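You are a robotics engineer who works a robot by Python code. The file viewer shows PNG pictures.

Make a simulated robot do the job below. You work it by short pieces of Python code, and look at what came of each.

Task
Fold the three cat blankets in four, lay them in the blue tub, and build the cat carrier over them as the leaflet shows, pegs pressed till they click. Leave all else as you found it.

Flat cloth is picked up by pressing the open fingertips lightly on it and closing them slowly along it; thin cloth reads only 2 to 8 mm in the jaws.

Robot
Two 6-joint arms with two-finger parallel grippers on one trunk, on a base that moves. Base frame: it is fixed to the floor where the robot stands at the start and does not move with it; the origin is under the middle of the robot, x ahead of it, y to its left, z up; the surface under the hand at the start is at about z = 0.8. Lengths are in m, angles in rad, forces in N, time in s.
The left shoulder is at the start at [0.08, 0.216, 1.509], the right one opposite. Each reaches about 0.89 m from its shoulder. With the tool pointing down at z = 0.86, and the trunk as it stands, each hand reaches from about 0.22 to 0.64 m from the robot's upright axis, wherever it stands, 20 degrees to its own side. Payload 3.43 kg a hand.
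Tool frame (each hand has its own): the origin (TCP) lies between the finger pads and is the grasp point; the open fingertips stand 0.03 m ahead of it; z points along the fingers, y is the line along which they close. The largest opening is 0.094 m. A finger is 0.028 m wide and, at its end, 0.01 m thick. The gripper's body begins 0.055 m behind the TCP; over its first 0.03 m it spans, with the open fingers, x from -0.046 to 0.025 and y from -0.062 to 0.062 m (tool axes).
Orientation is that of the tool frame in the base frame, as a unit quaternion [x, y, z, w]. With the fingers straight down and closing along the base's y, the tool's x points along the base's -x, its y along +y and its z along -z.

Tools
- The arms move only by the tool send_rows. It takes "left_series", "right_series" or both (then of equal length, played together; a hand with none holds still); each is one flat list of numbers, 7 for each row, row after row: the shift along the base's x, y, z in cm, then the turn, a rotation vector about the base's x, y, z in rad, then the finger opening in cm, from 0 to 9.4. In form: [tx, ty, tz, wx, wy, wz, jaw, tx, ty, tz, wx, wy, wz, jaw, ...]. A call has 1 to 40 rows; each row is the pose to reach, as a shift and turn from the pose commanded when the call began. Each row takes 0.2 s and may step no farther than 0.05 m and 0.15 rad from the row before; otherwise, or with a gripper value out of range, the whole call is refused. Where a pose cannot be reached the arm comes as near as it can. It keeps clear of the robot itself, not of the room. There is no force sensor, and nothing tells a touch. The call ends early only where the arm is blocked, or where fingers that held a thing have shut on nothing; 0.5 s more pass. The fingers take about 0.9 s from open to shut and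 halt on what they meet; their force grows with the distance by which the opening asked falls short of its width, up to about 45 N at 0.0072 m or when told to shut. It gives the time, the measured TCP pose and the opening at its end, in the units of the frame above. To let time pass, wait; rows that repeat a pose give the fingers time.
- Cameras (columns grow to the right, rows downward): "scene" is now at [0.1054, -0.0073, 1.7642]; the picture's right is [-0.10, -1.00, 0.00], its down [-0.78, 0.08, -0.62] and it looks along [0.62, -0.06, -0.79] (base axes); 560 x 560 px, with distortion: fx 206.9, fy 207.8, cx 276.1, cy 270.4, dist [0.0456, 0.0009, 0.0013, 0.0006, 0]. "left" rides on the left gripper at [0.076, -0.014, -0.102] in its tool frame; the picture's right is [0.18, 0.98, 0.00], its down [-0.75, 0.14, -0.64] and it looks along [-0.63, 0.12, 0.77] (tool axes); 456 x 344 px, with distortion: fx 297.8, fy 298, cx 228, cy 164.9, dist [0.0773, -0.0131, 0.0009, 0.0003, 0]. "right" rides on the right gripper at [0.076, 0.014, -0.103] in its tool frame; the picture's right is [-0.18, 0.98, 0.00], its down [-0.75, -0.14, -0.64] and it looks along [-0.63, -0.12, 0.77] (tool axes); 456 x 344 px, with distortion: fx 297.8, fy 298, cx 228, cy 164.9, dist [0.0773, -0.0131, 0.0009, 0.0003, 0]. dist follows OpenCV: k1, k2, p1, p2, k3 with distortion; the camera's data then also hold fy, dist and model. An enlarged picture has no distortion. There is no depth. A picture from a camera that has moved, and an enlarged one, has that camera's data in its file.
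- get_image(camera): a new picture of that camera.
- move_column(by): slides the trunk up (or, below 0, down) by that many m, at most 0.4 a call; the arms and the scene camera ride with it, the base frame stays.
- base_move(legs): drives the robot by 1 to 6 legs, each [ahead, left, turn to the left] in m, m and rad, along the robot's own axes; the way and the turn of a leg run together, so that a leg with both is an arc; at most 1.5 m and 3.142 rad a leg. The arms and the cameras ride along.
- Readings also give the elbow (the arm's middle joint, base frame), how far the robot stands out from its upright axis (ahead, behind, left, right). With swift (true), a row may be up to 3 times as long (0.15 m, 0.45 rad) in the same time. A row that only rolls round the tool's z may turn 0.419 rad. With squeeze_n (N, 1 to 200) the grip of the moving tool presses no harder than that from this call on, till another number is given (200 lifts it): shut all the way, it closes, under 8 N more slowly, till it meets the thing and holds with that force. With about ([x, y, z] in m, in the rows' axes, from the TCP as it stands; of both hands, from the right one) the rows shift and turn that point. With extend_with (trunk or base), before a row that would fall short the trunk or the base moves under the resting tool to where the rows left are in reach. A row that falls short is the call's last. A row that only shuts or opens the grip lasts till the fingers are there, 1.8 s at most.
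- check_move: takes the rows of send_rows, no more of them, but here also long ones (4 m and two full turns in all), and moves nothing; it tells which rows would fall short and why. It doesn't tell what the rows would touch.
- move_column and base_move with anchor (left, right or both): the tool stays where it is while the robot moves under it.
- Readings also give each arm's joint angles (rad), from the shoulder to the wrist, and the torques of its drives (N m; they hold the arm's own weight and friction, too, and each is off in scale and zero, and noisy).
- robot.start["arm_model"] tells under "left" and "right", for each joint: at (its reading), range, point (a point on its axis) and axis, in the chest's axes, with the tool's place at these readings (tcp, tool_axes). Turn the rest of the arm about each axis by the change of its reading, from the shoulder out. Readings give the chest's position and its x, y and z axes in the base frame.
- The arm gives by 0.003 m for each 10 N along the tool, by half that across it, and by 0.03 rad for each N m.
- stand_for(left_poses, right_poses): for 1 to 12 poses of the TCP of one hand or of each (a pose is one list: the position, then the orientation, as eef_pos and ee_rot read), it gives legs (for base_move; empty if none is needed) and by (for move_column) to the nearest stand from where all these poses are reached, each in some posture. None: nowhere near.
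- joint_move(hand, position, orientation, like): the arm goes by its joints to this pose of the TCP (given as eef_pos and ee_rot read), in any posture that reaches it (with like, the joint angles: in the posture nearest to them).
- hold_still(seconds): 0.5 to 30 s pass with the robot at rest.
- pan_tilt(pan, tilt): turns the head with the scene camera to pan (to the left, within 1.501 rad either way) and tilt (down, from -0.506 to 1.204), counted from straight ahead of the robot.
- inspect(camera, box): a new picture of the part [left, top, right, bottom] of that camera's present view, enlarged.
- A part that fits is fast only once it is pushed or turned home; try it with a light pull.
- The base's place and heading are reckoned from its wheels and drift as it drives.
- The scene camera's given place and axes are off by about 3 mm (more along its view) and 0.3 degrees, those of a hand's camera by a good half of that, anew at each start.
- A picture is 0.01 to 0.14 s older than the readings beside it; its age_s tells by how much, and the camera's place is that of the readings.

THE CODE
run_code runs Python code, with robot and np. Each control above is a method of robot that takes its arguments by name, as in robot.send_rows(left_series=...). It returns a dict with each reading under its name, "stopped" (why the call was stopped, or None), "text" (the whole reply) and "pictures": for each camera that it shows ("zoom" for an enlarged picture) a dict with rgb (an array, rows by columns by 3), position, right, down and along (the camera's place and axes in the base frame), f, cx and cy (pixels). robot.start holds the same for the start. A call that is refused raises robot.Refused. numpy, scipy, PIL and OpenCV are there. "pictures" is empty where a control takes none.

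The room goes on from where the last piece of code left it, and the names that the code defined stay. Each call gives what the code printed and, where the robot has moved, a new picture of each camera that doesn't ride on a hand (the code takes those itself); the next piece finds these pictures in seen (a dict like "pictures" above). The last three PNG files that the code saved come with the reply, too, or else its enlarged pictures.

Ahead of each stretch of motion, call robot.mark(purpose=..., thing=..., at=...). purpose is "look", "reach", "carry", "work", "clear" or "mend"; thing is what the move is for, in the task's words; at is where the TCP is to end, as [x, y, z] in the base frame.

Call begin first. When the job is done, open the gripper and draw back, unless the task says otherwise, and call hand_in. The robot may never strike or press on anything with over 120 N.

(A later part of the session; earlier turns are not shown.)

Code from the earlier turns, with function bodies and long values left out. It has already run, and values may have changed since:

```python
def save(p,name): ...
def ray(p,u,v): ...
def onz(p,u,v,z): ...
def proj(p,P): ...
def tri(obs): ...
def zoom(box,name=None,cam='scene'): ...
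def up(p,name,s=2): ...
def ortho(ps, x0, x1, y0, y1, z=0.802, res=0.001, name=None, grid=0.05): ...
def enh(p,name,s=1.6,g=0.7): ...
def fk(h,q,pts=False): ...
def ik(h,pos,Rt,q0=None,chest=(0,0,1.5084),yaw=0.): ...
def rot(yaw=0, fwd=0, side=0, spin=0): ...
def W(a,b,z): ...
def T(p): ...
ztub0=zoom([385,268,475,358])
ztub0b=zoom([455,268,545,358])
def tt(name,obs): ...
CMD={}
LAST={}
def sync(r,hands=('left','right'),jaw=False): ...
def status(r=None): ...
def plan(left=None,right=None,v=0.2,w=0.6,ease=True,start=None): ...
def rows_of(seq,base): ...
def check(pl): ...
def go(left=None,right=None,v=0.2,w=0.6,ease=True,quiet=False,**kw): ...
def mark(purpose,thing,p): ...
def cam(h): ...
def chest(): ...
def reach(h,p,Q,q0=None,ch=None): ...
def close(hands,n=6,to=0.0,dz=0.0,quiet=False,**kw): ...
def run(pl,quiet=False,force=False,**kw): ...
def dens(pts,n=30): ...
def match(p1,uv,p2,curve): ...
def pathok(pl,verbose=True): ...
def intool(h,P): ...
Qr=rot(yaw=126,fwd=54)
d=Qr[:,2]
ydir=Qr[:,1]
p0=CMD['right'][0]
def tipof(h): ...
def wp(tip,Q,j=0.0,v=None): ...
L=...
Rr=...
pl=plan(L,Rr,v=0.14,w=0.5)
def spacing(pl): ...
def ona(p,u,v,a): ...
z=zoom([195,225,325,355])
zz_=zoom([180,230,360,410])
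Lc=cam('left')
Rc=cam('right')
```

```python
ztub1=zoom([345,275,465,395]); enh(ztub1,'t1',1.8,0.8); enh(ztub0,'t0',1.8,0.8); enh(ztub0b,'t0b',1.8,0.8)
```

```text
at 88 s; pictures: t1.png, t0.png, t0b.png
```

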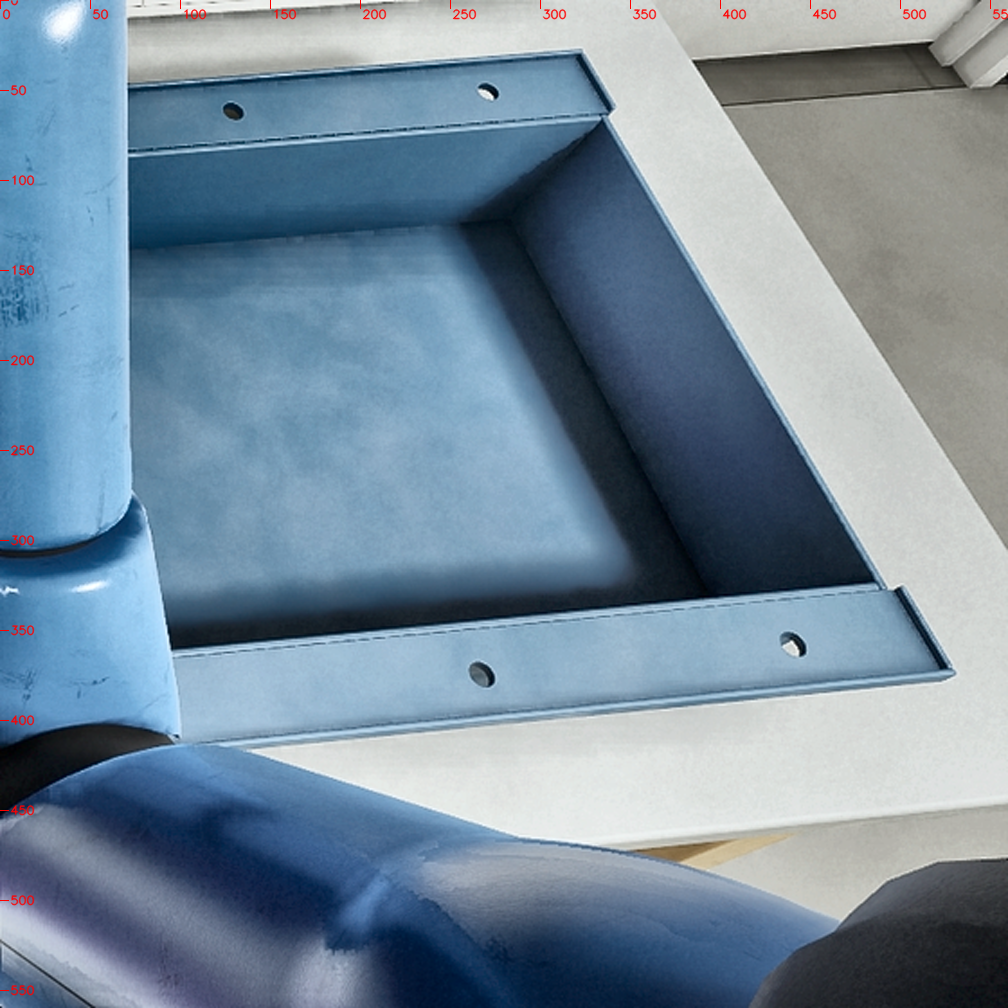

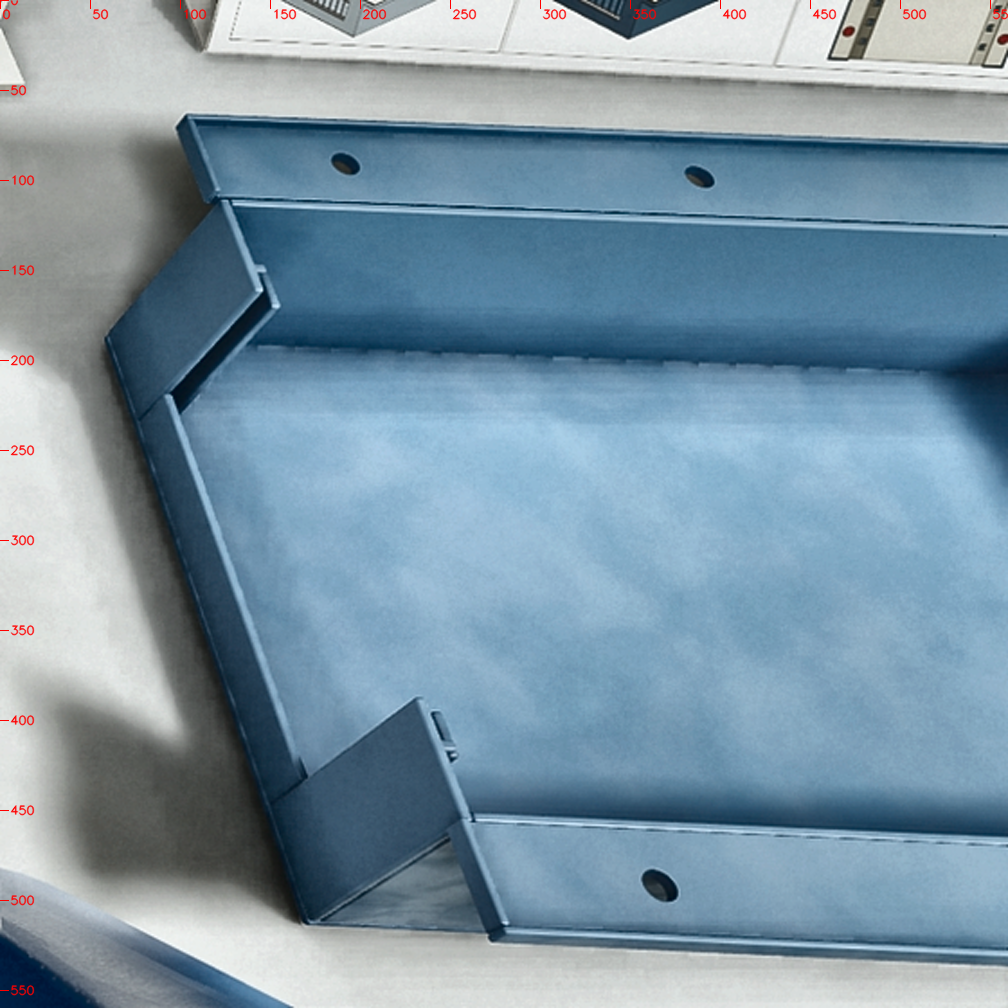

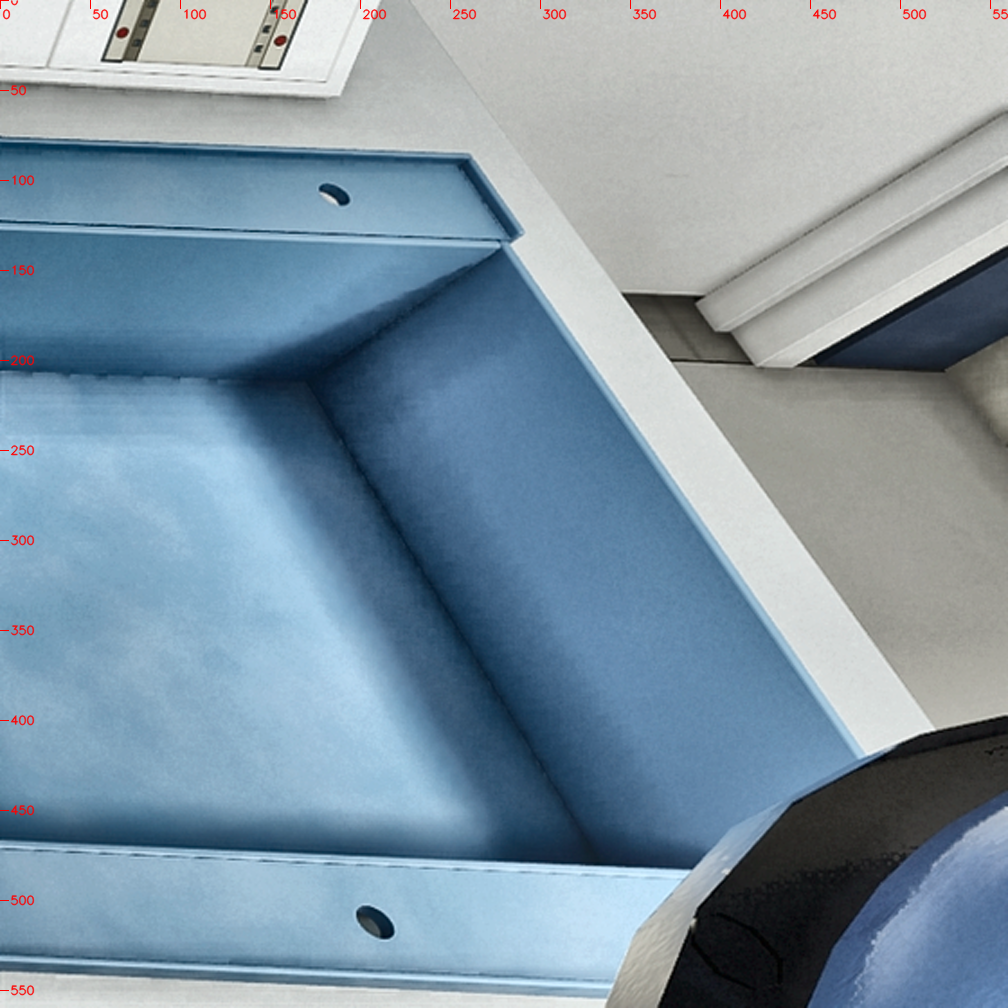

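```python
h1=tt('far mid',[(ztub0,388.5,98),(ztub1,129,61.5)])
tt('far right',[(ztub0b,185.5,108),(ztub1,270.5,51)])
tt('near mid',[(ztub0b,208,512),(ztub1,267.5,374.5)])
tt('floor far right',[(ztub0b,170,212),(ztub1,283,122)])
zf_=0.915
for n,uv in dict(farLhole=(191.5,90.5),nearLhole=(366,492),farLcorner=(103,65),nearLcorner=(277,519),slotfar=(148,163),slotnear=(235,390)).items(): print(n,T(onz(ztub0,*uv,T(h1)[2])))
for n,uv in dict(frontfar=(59,189),frontnear=(167,513)).items(): print(n,T(onz(ztub0,*uv,0.806)))
```

```text
far mid T [ 0.7178 -0.785   0.9239] [0.0007, 0.0007]
far right T [ 0.7164 -0.9333  0.9244] [0.0008, 0.0008]
near mid T [ 0.4099 -0.7846  0.923 ] [0.0011, 0.0011]
floor far right T [ 0.6925 -0.9895  0.8138] [0.0012, 0.0012]
farLhole [ 0.7195 -0.6357  0.9239]
nearLhole [ 0.4108 -0.6341  0.9239]
farLcorner [ 0.7414 -0.575   0.9239]
nearLcorner [ 0.3915 -0.5714  0.9239]
slotfar [ 0.6514 -0.5796  0.9239]
slotnear [ 0.4754 -0.5772  0.9239]
frontfar [ 0.6992 -0.5789  0.806 ]
frontnear [ 0.4327 -0.576   0.806 ]
at 88 s; pictures: none, as the robot has not moved
```

```python
bl,br=-0.128,-0.485
path=[(0.735,1.175,32,32),(0.695,1.115,30,30),(0.60,1.035,25,25),(0.49,0.945,20,20),(0.425,0.905,15,15)]
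L=[wp((a,bl,zz),rot(fwd=fl,side=-32,spin=90)) for a,zz,fl,fr in path]
Rr=[wp((a,br,zz+0.005),rot(fwd=fr,side=0,spin=90)) for a,zz,fl,fr in path]
pl=plan(L,Rr,v=0.12,w=0.5); pathok(pl); print(spacing(pl))
mark('work','purple cat blanket',(0.425,br,0.93))
run(pl)
z=zoom([180,260,350,430]); enh(z,'z',1.8,0.7)
ortho(z,0.33,0.85,-0.62,0.06,z=0.81,res=0.0007,name='o');
```

```text
left 22 worst 0.0000 end [ 0.28 -0.44  0.    1.92  0.61 -1.38  1.28] min [ 0.09 -0.44  0.    1.88  0.52 -1.75  1.28] max [ 0.28  0.35  0.    2.01  0.66 -1.38  1.9 ]
right 22 worst 0.0000 end [-0.03 -0.48  0.    2.06 -0.01 -1.32 -1.53] min [-0.04 -0.48  0.    1.93 -0.01 -1.76 -1.56] max [-0.01  0.38  0.    2.17  0.03 -1.32 -1.48]
[0.347 0.351 0.355 0.357 0.357 0.357 0.357 0.357 0.357 0.357 0.357 0.357 0.357 0.357 0.357 0.357 0.357 0.357 0.357 0.357 0.357 0.357]
left at [ 0.4168 -0.1127  0.9292] err [-0.4 -0.1 -0.4] rot err 0.005 jaw 0.0062 q [ 0.27 -0.45  0.    1.92  0.61 -1.38  1.28] tq [ 2.1  1.1 -0.1  6.4  0.5  0.1  0. ]
right at [ 0.4169 -0.4847  0.9393] err [-0.3  0.3  0.3] rot err 0.002 jaw 0.0027 q [-0.04 -0.48  0.    2.07 -0.01 -1.32 -1.53] tq [-1.3 -0.  -0.5  7.7 -0.1  0.2 -0. ]
t 92.5 stopped None chest [ 0.1019 -0.276   1.5084]
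at 93 s; pictures: scene, z.png, o.png
```

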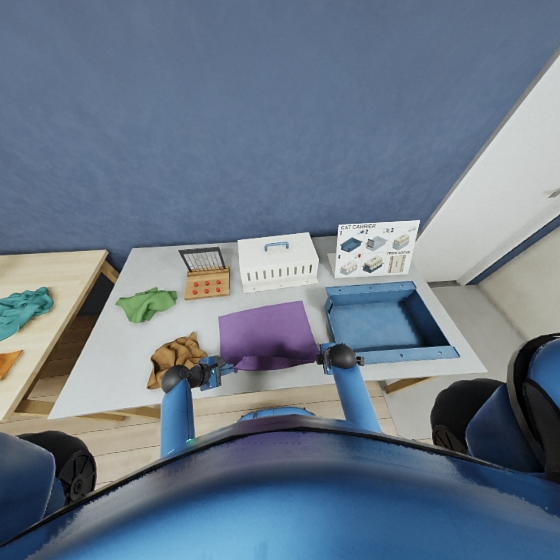

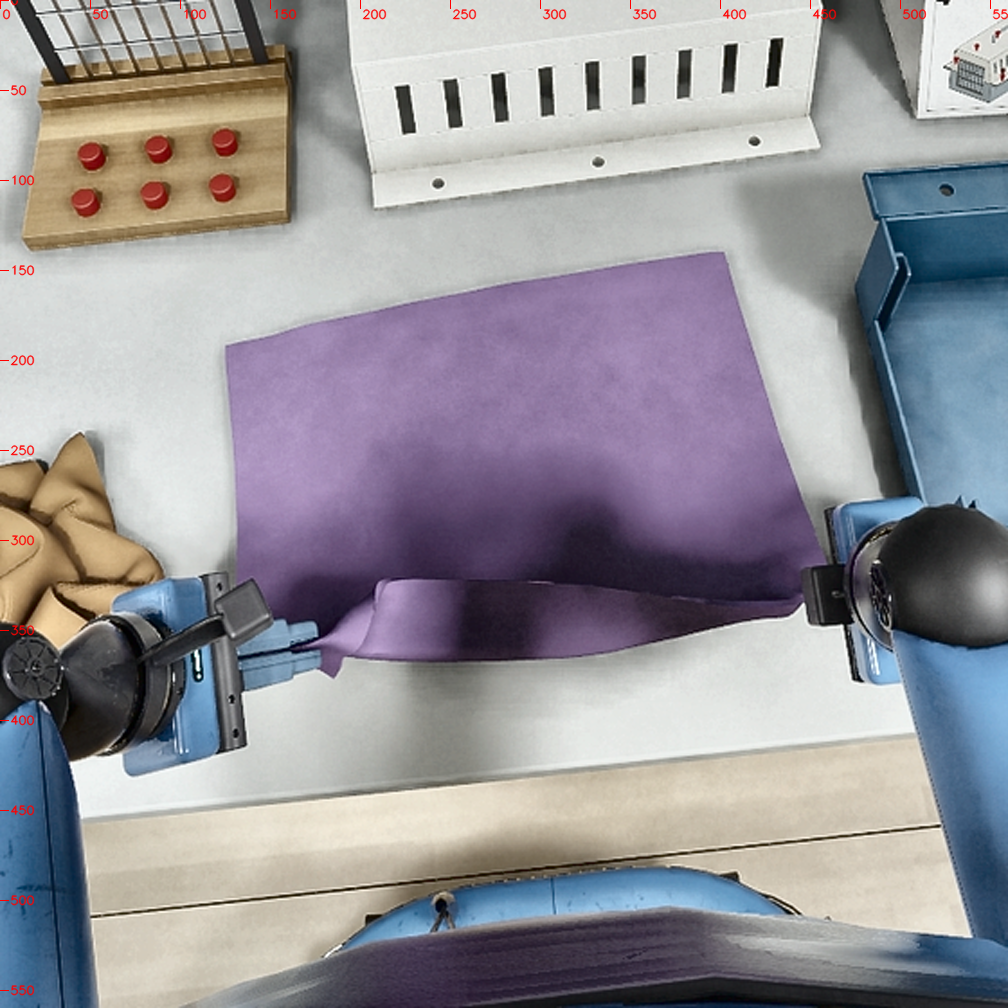

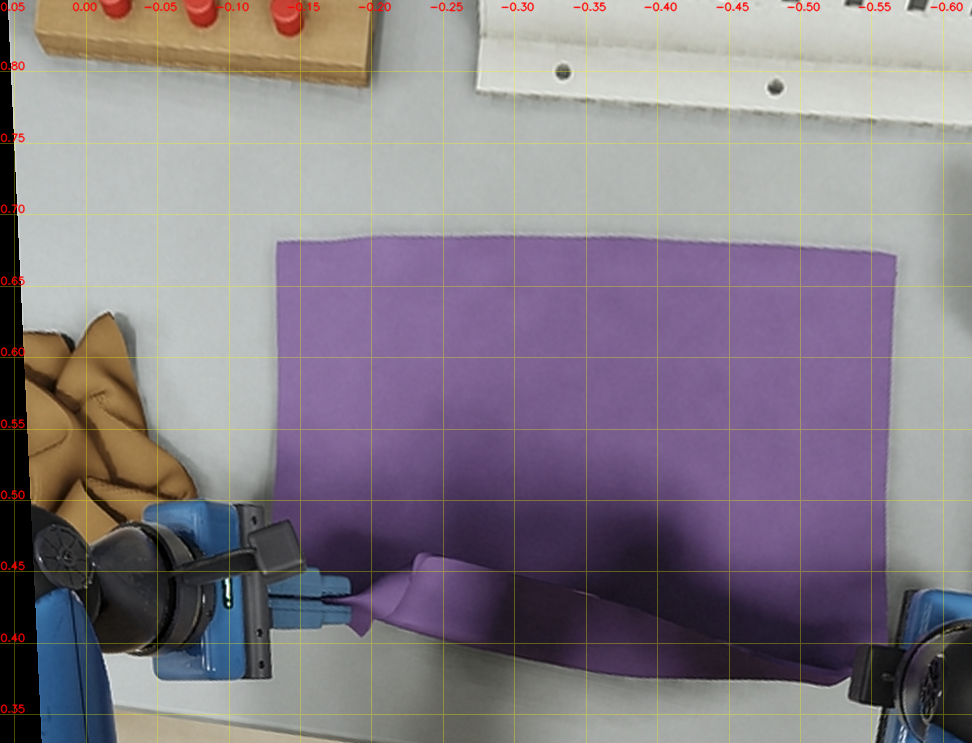

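```python
_ortho=ortho
def top(ps,a0=0.33,a1=0.85,b0=-0.62,b1=0.06,z=0.81,res=0.0007,name='o',grid=0.05):
    if isinstance(ps,dict): ps=[ps]
    q=[]
    for p in ps:
        p=dict(p)
        for k in ('position','right','down','along'): p[k]=T(p[k])
        q.append(p)
    return _ortho(q,a0,a1,b0,b1,z=z,res=res,name=name,grid=grid)
FL=T(onz(z,125.5,192,0.81)); FR=T(onz(z,402,140,0.81)); print(FL,FR,np.linalg.norm(FL-FR))
c0=chest()[0]
for ch in (1.42,1.38,1.34,1.30):
    print('chest',ch)
    for h,tp,Q in (('right',(0.735,-0.472,0.822),rot(fwd=0,spin=90)),('right',(0.735,-0.472,0.822),rot(fwd=-12,spin=90)),('left',(0.664,-0.088,0.822),rot(fwd=-20,side=-25,spin=90)),
                   ('right',(0.425,-0.485,0.91),rot(fwd=15,spin=90)),('right',(0.52,-0.485,0.94),rot(fwd=15,spin=90)),('right',(0.62,-0.485,0.92),rot(fwd=5,spin=90)),('right',(0.56,-0.80,0.83),rot())):
        q,e=reach(h,wp(tp,Q)[0],Q,ch=(c0[0],c0[1],ch)); print('  ',h,tp,np.round(q,2),'%.3f'%e)
```

```text
[ 0.6922 -0.0406  0.81  ] [ 0.7415 -0.4705  0.81  ] 0.4327644348882248
chest 1.42
   right (0.735, -0.472, 0.822) [-0.03  0.65  0.    0.73  0.   -1.38 -1.54] 0.000
   right (0.735, -0.472, 0.822) [-0.03  0.91  0.    0.22  0.01 -1.29 -1.54] 0.016
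   left (0.664, -0.088, 0.822) [ 0.11  0.86  0.    0.22  0.36 -1.48  1.27] 0.006
   right (0.425, -0.485, 0.91) [-0.03 -0.47  0.    2.34 -0.01 -1.6  -1.54] 0.000
   right (0.52, -0.485, 0.94) [-0.02 -0.16  0.    2.2  -0.01 -1.78 -1.55] 0.000
   right (0.62, -0.485, 0.92) [-0.01  0.2   0.    1.74 -0.   -1.86 -1.56] 0.000
   right (0.56, -0.8, 0.83) [ 0.69  0.38  0.    1.2  -0.   -1.58 -0.68] 0.000
chest 1.38
   right (0.735, -0.472, 0.822) [-0.03  0.61  0.    0.93  0.   -1.54 -1.54] 0.000
   right (0.735, -0.472, 0.822) [-0.03  0.97  0.    0.22  0.01 -1.39 -1.54] 0.001
   left (0.664, -0.088, 0.822) [ 0.11  0.72  0.    0.62  0.37 -1.75  1.37] 0.000
   right (0.425, -0.485, 0.91) [-0.03 -0.44  0.    2.45 -0.01 -1.74 -1.54] 0.000
   right (0.52, -0.485, 0.94) [-0.02 -0.11  0.    2.29 -0.01 -1.92 -1.55] 0.000
   right (0.62, -0.485, 0.92) [-0.01  0.23  0.    1.83 -0.   -1.98 -1.56] 0.000
   right (0.56, -0.8, 0.83) [ 0.69  0.38  0.    1.33 -0.   -1.71 -0.68] 0.000
chest 1.34
   right (0.735, -0.472, 0.822) [-0.03  0.59  0.    1.08  0.   -1.68 -1.54] 0.000
   right (0.735, -0.472, 0.822) [-0.03  0.82  0.    0.66  0.01 -1.68 -1.54] 0.000
   left (0.664, -0.088, 0.822) [ 0.11  0.66  0.    0.85  0.39 -1.91  1.43] 0.000
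   right (0.425, -0.485, 0.91) [-0.03 -0.38  0.    2.55 -0.01 -1.9  -1.54] 0.000
   right (0.52, -0.485, 0.94) [-0.02 -0.08  0.    2.38 -0.01 -2.01 -1.55] 0.008
   right (0.62, -0.485, 0.92) [-0.01  0.24  0.    1.92 -0.   -2.01 -1.56] 0.017
   right (0.56, -0.8, 0.83) [ 0.69  0.39  0.    1.44 -0.   -1.83 -0.68] 0.000
chest 1.3
   right (0.735, -0.472, 0.822) [-0.03  0.6   0.    1.19  0.   -1.8  -1.54] 0.000
   right (0.735, -0.472, 0.822) [-0.03  0.79  0.    0.84  0.01 -1.84 -1.54] 0.000
   left (0.664, -0.088, 0.822) [ 0.11  0.66  0.    0.96  0.41 -2.01  1.48] 0.008
   right (0.425, -0.485, 0.91) [-0.03 -0.3   0.    2.57 -0.01 -2.01 -1.54] 0.023
   right (0.52, -0.485, 0.94) [-0.02 -0.07  0.    2.47 -0.01 -2.01 -1.55] 0.029
   right (0.62, -0.485, 0.92) [-0.01  0.24  0.    2.01 -0.   -2.01 -1.56] 0.038
   right (0.56, -0.8, 0.83) [ 0.69  0.41  0.    1.53 -0.   -1.95 -0.68] 0.000
at 93 s; pictures: none, as the robot has not moved
```

```python
mark('work','purple cat blanket',(0.73,-0.472,0.87))
r=robot.move_column(by=-0.12,anchor='both'); LAST['r']=r; status(r)
L=[wp((0.48,-0.112,0.935),rot(fwd=15,side=-30,spin=93)),wp((0.575,-0.099,0.92),rot(fwd=6,side=-28,spin=96)),wp((0.65,-0.090,0.865),rot(fwd=-10,side=-25,spin=96))]
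Rr=[wp((0.51,-0.49,0.95),rot(fwd=22,spin=93)),wp((0.63,-0.482,0.935),rot(fwd=14,spin=96)),wp((0.722,-0.474,0.87),rot(fwd=2,spin=96))]
pl=plan(L,Rr,v=0.12,w=0.5); pathok(pl); print(spacing(pl))
run(pl)
z=zoom([180,240,350,410]); enh(z,'z',1.8,0.7)
top(z);
Rc=cam('right'); enh(Rc,'Rc',1.6,0.8)
```

```text
left at [ 0.4169 -0.1123  0.9302] err [-0.3  0.3  0.6] rot err 0.005 jaw 0.0062 q [ 0.28 -0.46  0.    2.3   0.6  -1.69  1.49] tq [ 2.4  1.3 -0.2  6.4  0.5  0.3  0.1]
right at [ 0.4171 -0.4848  0.94  ] err [-0.1  0.2  1. ] rot err 0.003 jaw 0.0027 q [-0.04 -0.45  0.    2.43 -0.01 -1.71 -1.54] tq [-1.1  1.  -0.5  6.9  0.   0.3 -0.1]
t 95.2 stopped None chest [ 0.1018 -0.276   1.3888]
left 16 worst 0.0000 end [ 0.13  0.46  0.    1.21  0.42 -1.89  1.59] min [ 0.13 -0.44  0.    1.21  0.42 -1.95  1.5 ] max [ 0.28  0.46  0.    2.31  0.6  -1.7   1.72]
right 16 worst 0.0000 end [-0.03  0.52  0.    1.2  -0.   -1.69 -1.64] min [-0.03 -0.43  0.    1.2  -0.01 -1.85 -1.65] max [-0.    0.52  0.    2.43 -0.   -1.69 -1.54]
[0.359 0.364 0.371 0.376 0.38  0.383 0.385 0.386 0.386 0.387 0.388 0.389 0.39  0.39  0.391 0.391]
left at [ 0.6548 -0.0781  0.8915] err [-0.4 -0.6 -0.3] rot err 0.005 jaw 0.0062 q [ 0.13  0.46  0.    1.21  0.42 -1.89  1.6 ] tq [ 2.9 16.6 -0.2  6.5  0.2 -0.   0.1]
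right at [ 0.7209 -0.4736  0.9003] err [-0.   0.4  0.3] rot err 0.005 jaw 0.0027 q [-0.03  0.52  0.    1.21 -0.   -1.69 -1.64] tq [-1.  16.2 -0.7  7.5 -0.1 -0.  -0. ]
t 99.2 stopped None chest [ 0.1017 -0.276   1.3888]
at 99 s; pictures: scene, z.png, o.png, Rc.png
```

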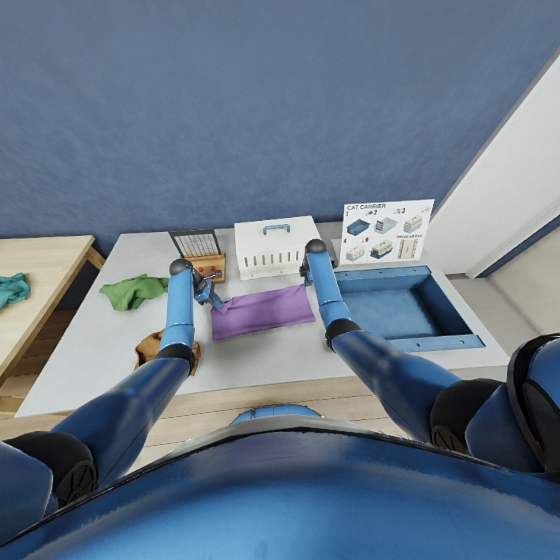

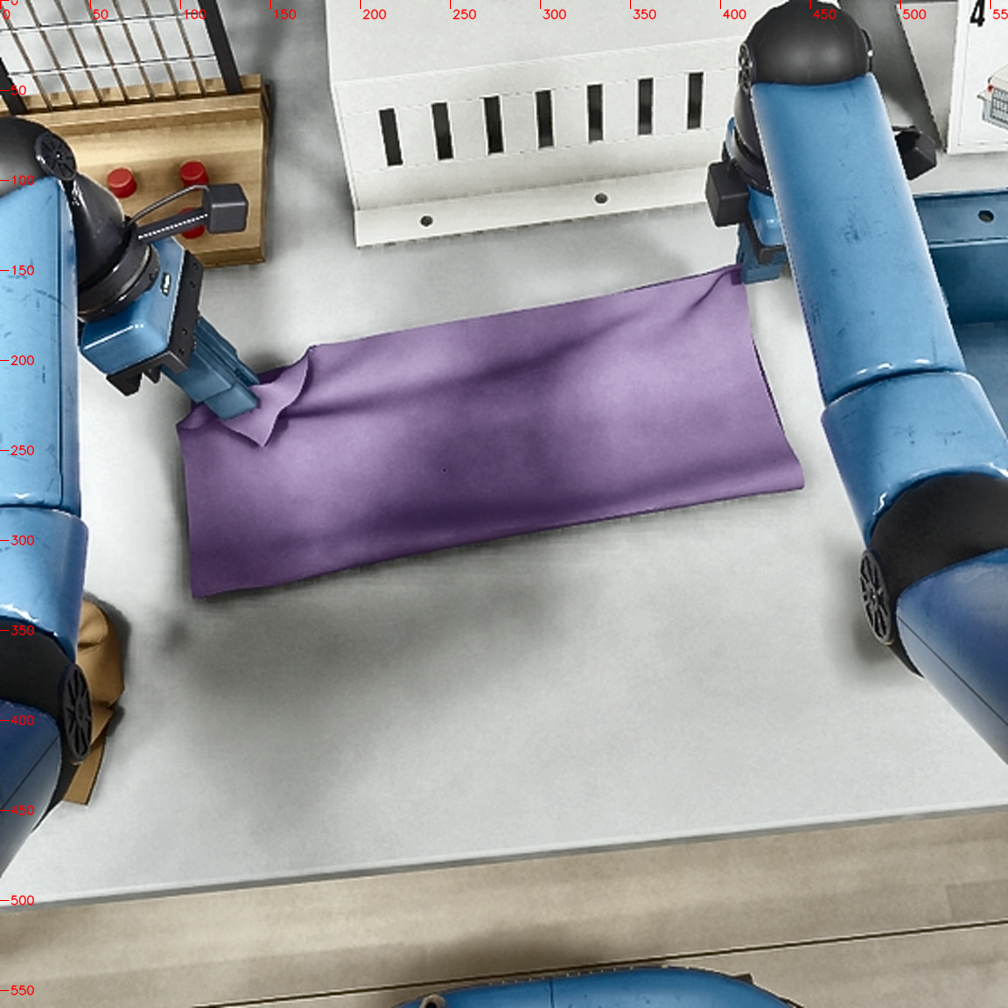

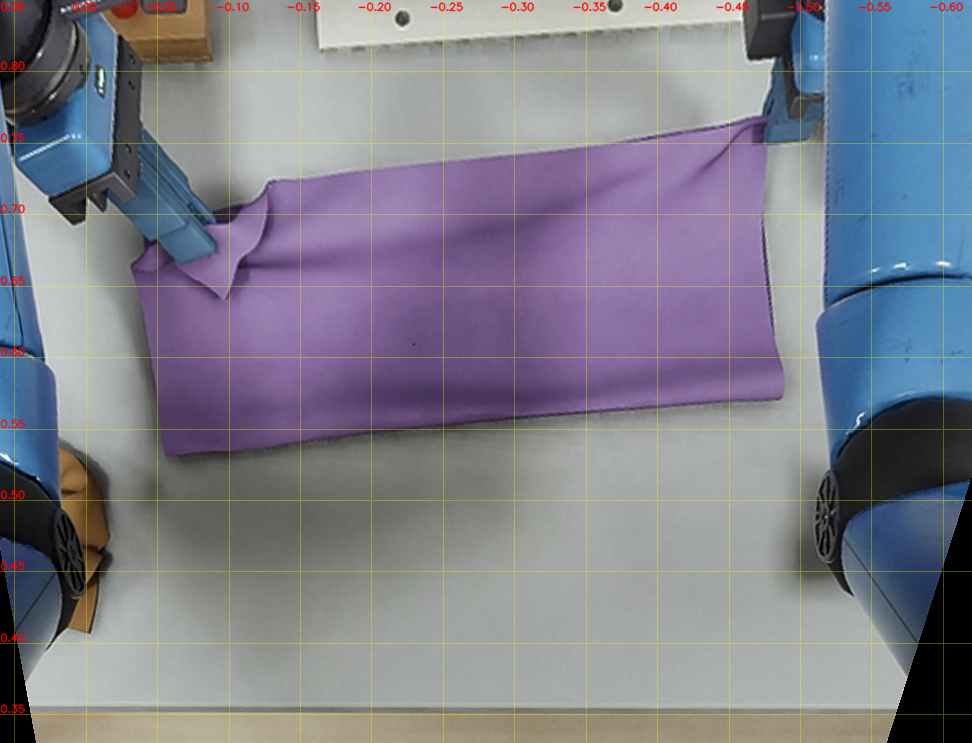

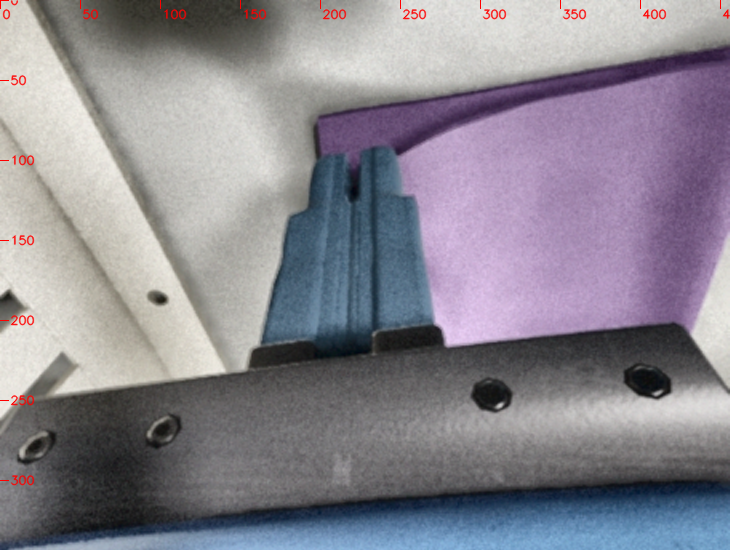

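```python
print(T(onz(Rc,198,72,0.81)))
Ql=rot(fwd=-16,side=-25,spin=96); Qr=rot(fwd=-5,spin=96)
mark('work','purple cat blanket',(0.735,-0.474,0.852))
go([wp((0.660,-0.088,0.828),Ql)],[wp((0.735,-0.474,0.822),Qr)],v=0.07,quiet=True)
mark('clear','purple cat blanket',(0.72,-0.48,0.92))
go([wp((0.660,-0.088,0.828),Ql,0.03),wp((0.675,-0.075,0.86),rot(fwd=-10,side=-25,spin=96),0.04,0.08),wp((0.64,-0.03,0.90),rot(fwd=5,side=-20,spin=80),0.06)],
   [wp((0.735,-0.474,0.822),Qr,0.025),wp((0.735,-0.482,0.86),rot(fwd=0,spin=96),0.03,0.08),wp((0.71,-0.50,0.91),rot(fwd=8,spin=90),0.05)],v=0.12)
z=zoom([180,240,350,410]); enh(z,'z',1.8,0.7)
top(z);
```

```text
[ 0.7449 -0.4726  0.81  ]
left at [ 0.6381 -0.0201  0.9278] err [ 0.7 -0.4 -0.3] rot err 0.005 jaw 0.0589 q [ 0.24  0.29  0.    1.61  0.37 -1.87  1.29] tq [ 2.6 14.7  0.   6.2  0.3  0.1  0.1]
right at [ 0.7061 -0.4999  0.9395] err [ 0.3  0.1 -0.2] rot err 0.001 jaw 0.0486 q [ 0.02  0.42  0.    1.48  0.   -1.76 -1.59] tq [-1.3 15.2 -0.6  6.9 -0.2  0.  -0.1]
t 103.8 stopped None chest [ 0.1025 -0.276   1.3888]
at 104 s; pictures: scene, z.png, o.png
```

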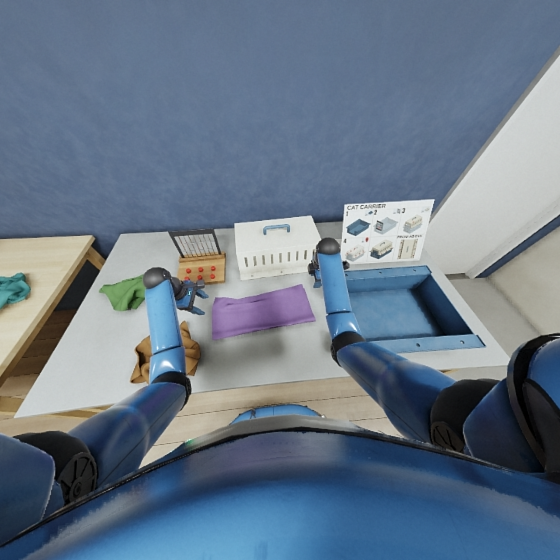

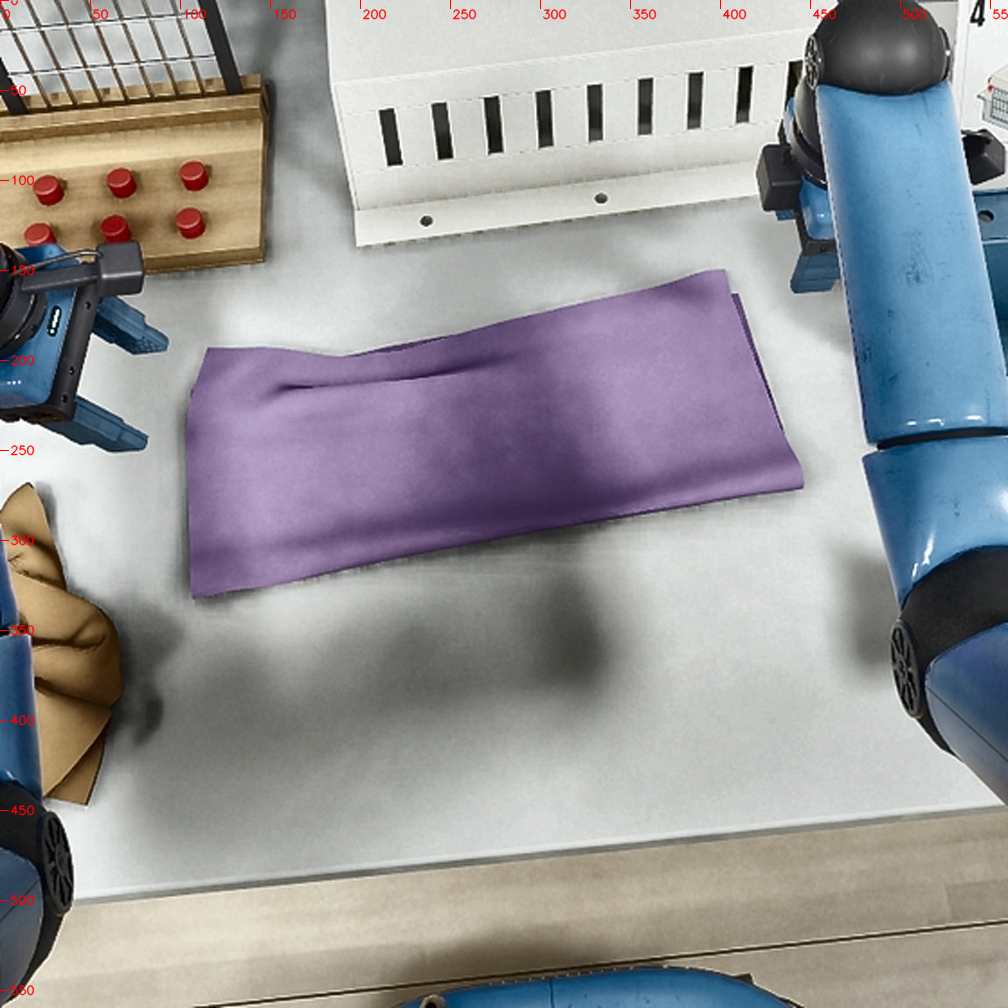

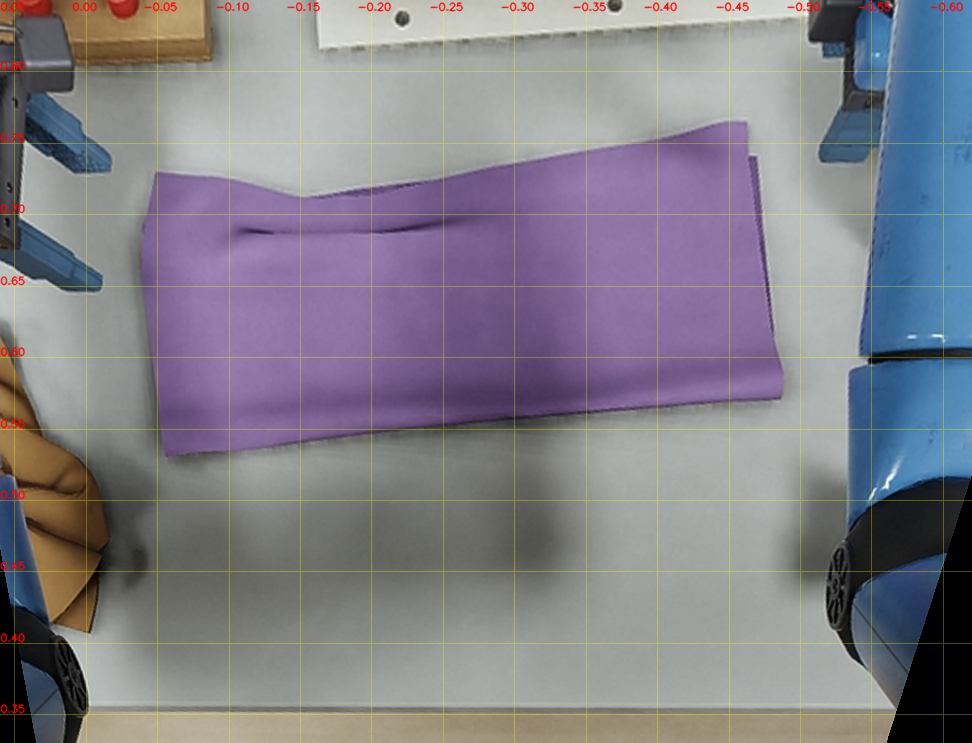

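```python
Qs=rot(spin=6)
pL=np.array([0.582,-0.115,0.8135]); pR=np.array([0.612,-0.415,0.8135]); ah=np.array([0.994,0.105,0])
mark('work','purple cat blanket',pL+[0,0,0.03])
pl=plan([wp(pL+[0.005,0,0.04],Qs,0.08),wp(pL,Qs,0.08,0.05)],[wp(pR+[0.005,0,0.04],Qs,0.08),wp(pR,Qs,0.08,0.05)],v=0.15,w=0.7); pathok(pl)
run(pl)
go([wp(pL-0.030*ah,Qs,0.08)],[wp(pR-0.020*ah,Qs,0.08)],v=0.04)
z=zoom([180,240,350,410]); top(z);
```

```text
left 17 worst 0.0000 end [-0.14  0.13  0.    1.6   0.   -1.73  0.24] min [-0.14  0.13  0.    1.6   0.   -1.93  0.24] max [ 0.24  0.29  0.    1.7   0.37 -1.73  1.26]
right 17 worst 0.0000 end [-0.17  0.22  0.    1.48  0.   -1.7   0.07] min [-0.17  0.22  0.    1.48 -0.04 -1.84 -1.55] max [ 0.01  0.42  0.    1.61  0.   -1.7   0.07]
left at [ 0.5822 -0.1147  0.8434] err [ 0.2  0.3 -0.1] rot err 0.003 jaw 0.0788 q [-0.14  0.13  0.    1.6   0.   -1.73  0.24] tq [ 2.5 11.  -0.2  6.9 -0.1  0.1  0.1]
right at [ 0.6117 -0.4144  0.8442] err [-0.3  0.6  0.7] rot err 0.004 jaw 0.0807 q [-0.18  0.22  0.    1.48  0.   -1.7   0.08] tq [-1.2 12.  -0.4  6.9  0.   0.  -0.1]
t 107.7 stopped None chest [ 0.1019 -0.276   1.3888]
left at [ 0.5522 -0.1187  0.8435] err [ 0.  -0.5  0. ] rot err 0.004 jaw 0.0788 q [-0.16  0.05  0.    1.7   0.   -1.75  0.26] tq [ 2.7 10.2  0.1  6.4 -0.   0.   0. ]
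right at [ 0.5923 -0.4171  0.8435] err [ 0.2 -0.   0. ] rot err 0.005 jaw 0.0797 q [-0.18  0.17  0.    1.56  0.   -1.72  0.08] tq [-0.6 11.2 -0.7  7.  -0.  -0.1 -0.1]
t 109.4 stopped None chest [ 0.1021 -0.2759  1.3888]
at 109 s; pictures: scene, o.png
```

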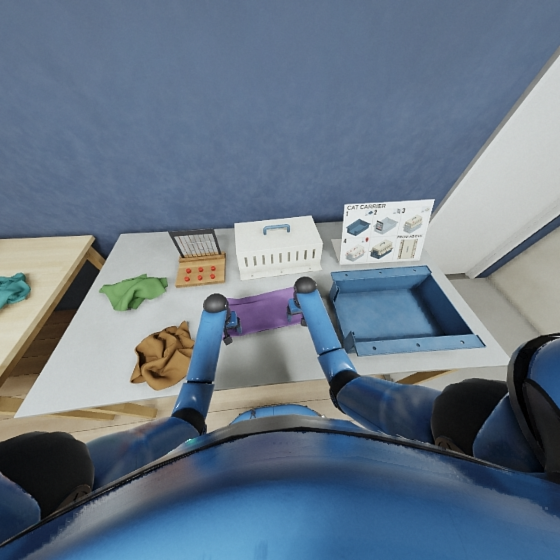

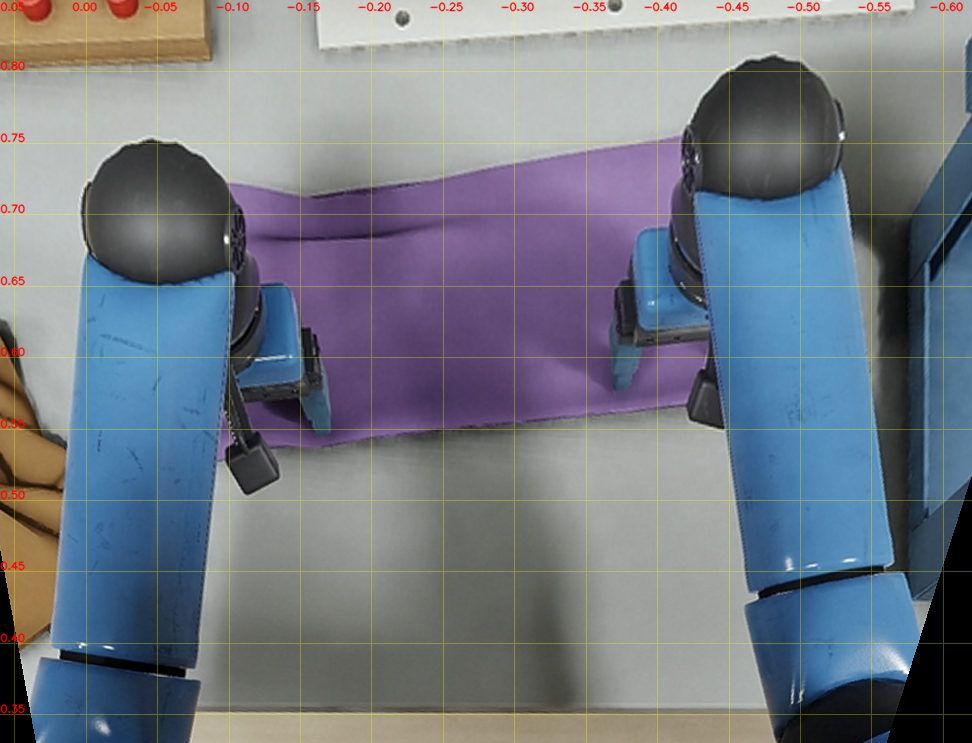

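```python
pL=np.array([0.582,-0.115,0.810]); pR=np.array([0.612,-0.415,0.810])
mark('work','purple cat blanket',pL+[0,0,0.03])
go([wp(pL+[-0.008,0,0.012],Qs,0.08),wp(pL,Qs,0.08,0.03)],[wp(pR+[-0.006,0,0.012],Qs,0.08),wp(pR,Qs,0.08,0.03)],v=0.07)
go([wp(pL-0.027*ah,Qs,0.08)],[wp(pR-0.018*ah,Qs,0.08)],v=0.04)
z=zoom([180,240,350,410]); top(z);
Lc=cam('left'); Rc=cam('right'); enh(Lc,'Lc',1.6,0.8); enh(Rc,'Rc',1.6,0.8)
```

```text
left at [ 0.5819 -0.1146  0.8401] err [-0.1  0.4  0.1] rot err 0.003 jaw 0.0788 q [-0.14  0.13  0.    1.59  0.   -1.72  0.24] tq [ 2.9 11.5 -0.   6.6 -0.1  0.1  0. ]
right at [ 0.6122 -0.4153  0.8406] err [ 0.2 -0.3  0.6] rot err 0.005 jaw 0.0797 q [-0.17  0.22  0.    1.47  0.   -1.69  0.08] tq [-1.4 12.3 -0.7  7.5 -0.  -0.  -0. ]
t 111.1 stopped None chest [ 0.1016 -0.276   1.3889]
left at [ 0.5552 -0.1176  0.8401] err [-0.   0.3  0.1] rot err 0.004 jaw 0.0788 q [-0.15  0.06  0.    1.68  0.   -1.74  0.26] tq [ 3.2  9.7 -0.1  6.3 -0.  -0.   0. ]
right at [ 0.5943 -0.4165  0.8404] err [0.1 0.3 0.4] rot err 0.005 jaw 0.0797 q [-0.18  0.17  0.    1.54  0.   -1.71  0.08] tq [-1.  10.6 -0.6  6.5  0.  -0.2 -0. ]
t 112.6 stopped None chest [ 0.1019 -0.2761  1.3888]
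at 113 s; pictures: scene, o.png, Lc.png, Rc.png
```

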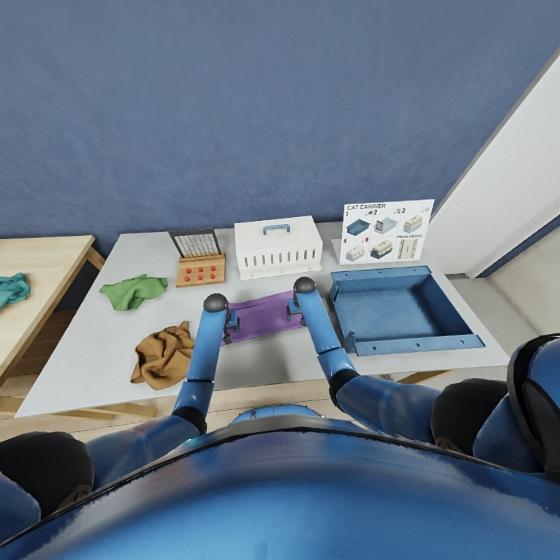

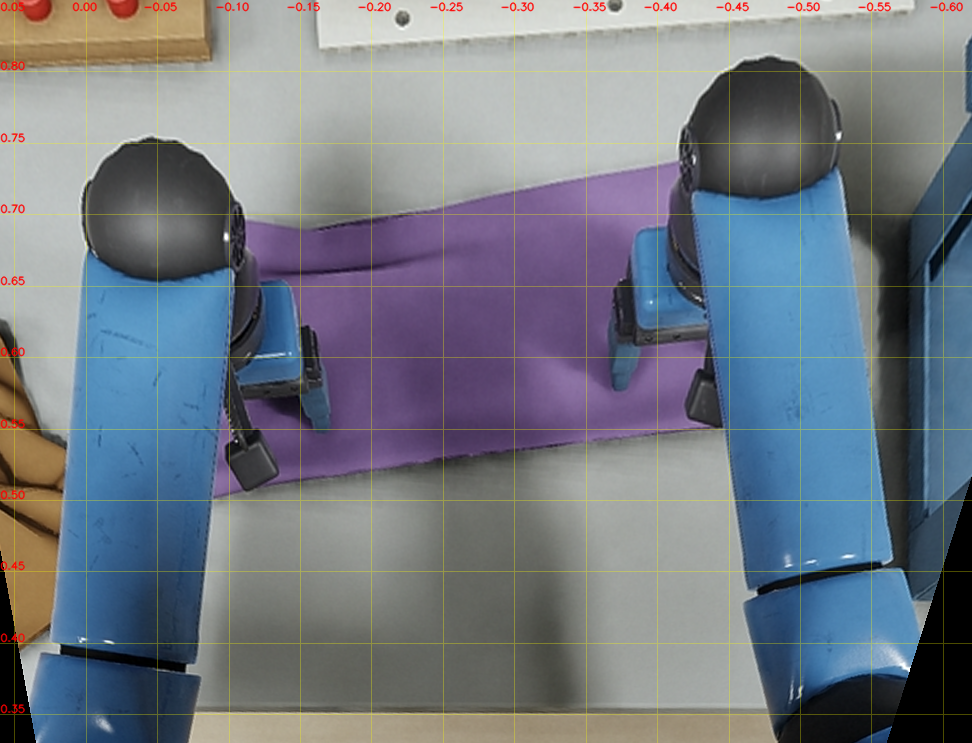

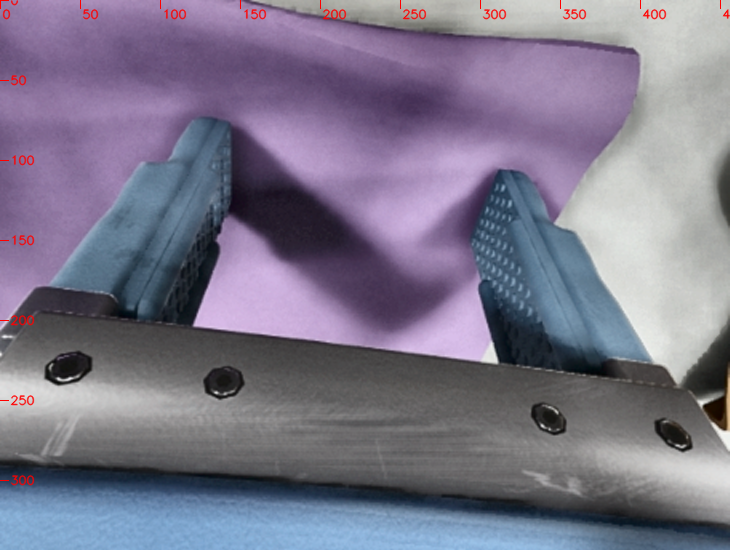

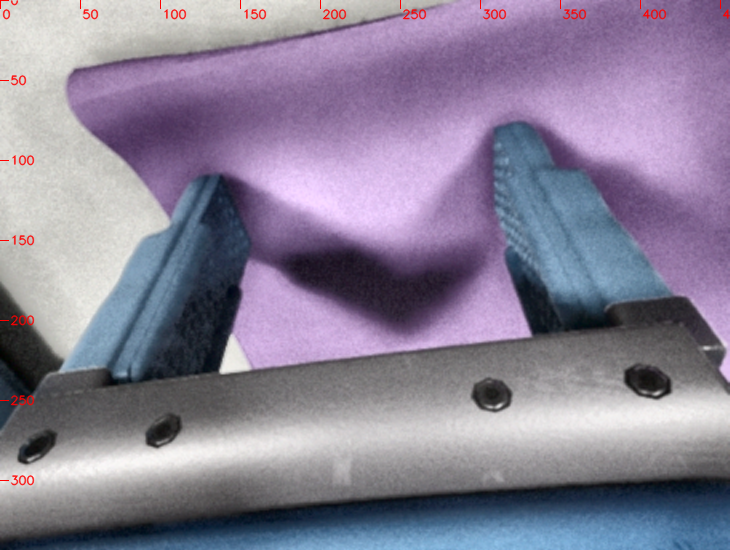

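```python
mark('mend','purple cat blanket',(0.69,-0.087,0.838))
go([wp((0.575,-0.112,0.845),Qs,0.07),wp((0.69,-0.087,0.865),Qs,0.045)],[wp((0.615,-0.415,0.845),Qs,0.07),wp((0.735,-0.435,0.865),Qs,0.04)],v=0.15)
z=zoom([180,240,350,410]); top(z);
Lc=cam('left'); Rc=cam('right'); enh(Lc,'Lc',2,0.8); enh(Rc,'Rc',2,0.8)
```

```text
left at [ 0.6903 -0.087   0.8949] err [ 0.3 -0.  -0.1] rot err 0.005 jaw 0.0467 q [-0.05  0.45  0.    1.3   0.   -1.75  0.16] tq [ 2.6 17.   0.   6.8 -0.1  0.1  0. ]
right at [ 0.7345 -0.4355  0.8959] err [-0.5 -0.5  0.9] rot err 0.006 jaw 0.0416 q [-0.1   0.6   0.    1.05  0.   -1.66  0.  ] tq [-1.4 17.3 -0.2  7.2 -0.  -0.2 -0.1]
t 114.7 stopped None chest [ 0.1016 -0.276   1.3888]
at 115 s; pictures: scene, o.png, Lc.png, Rc.png
```

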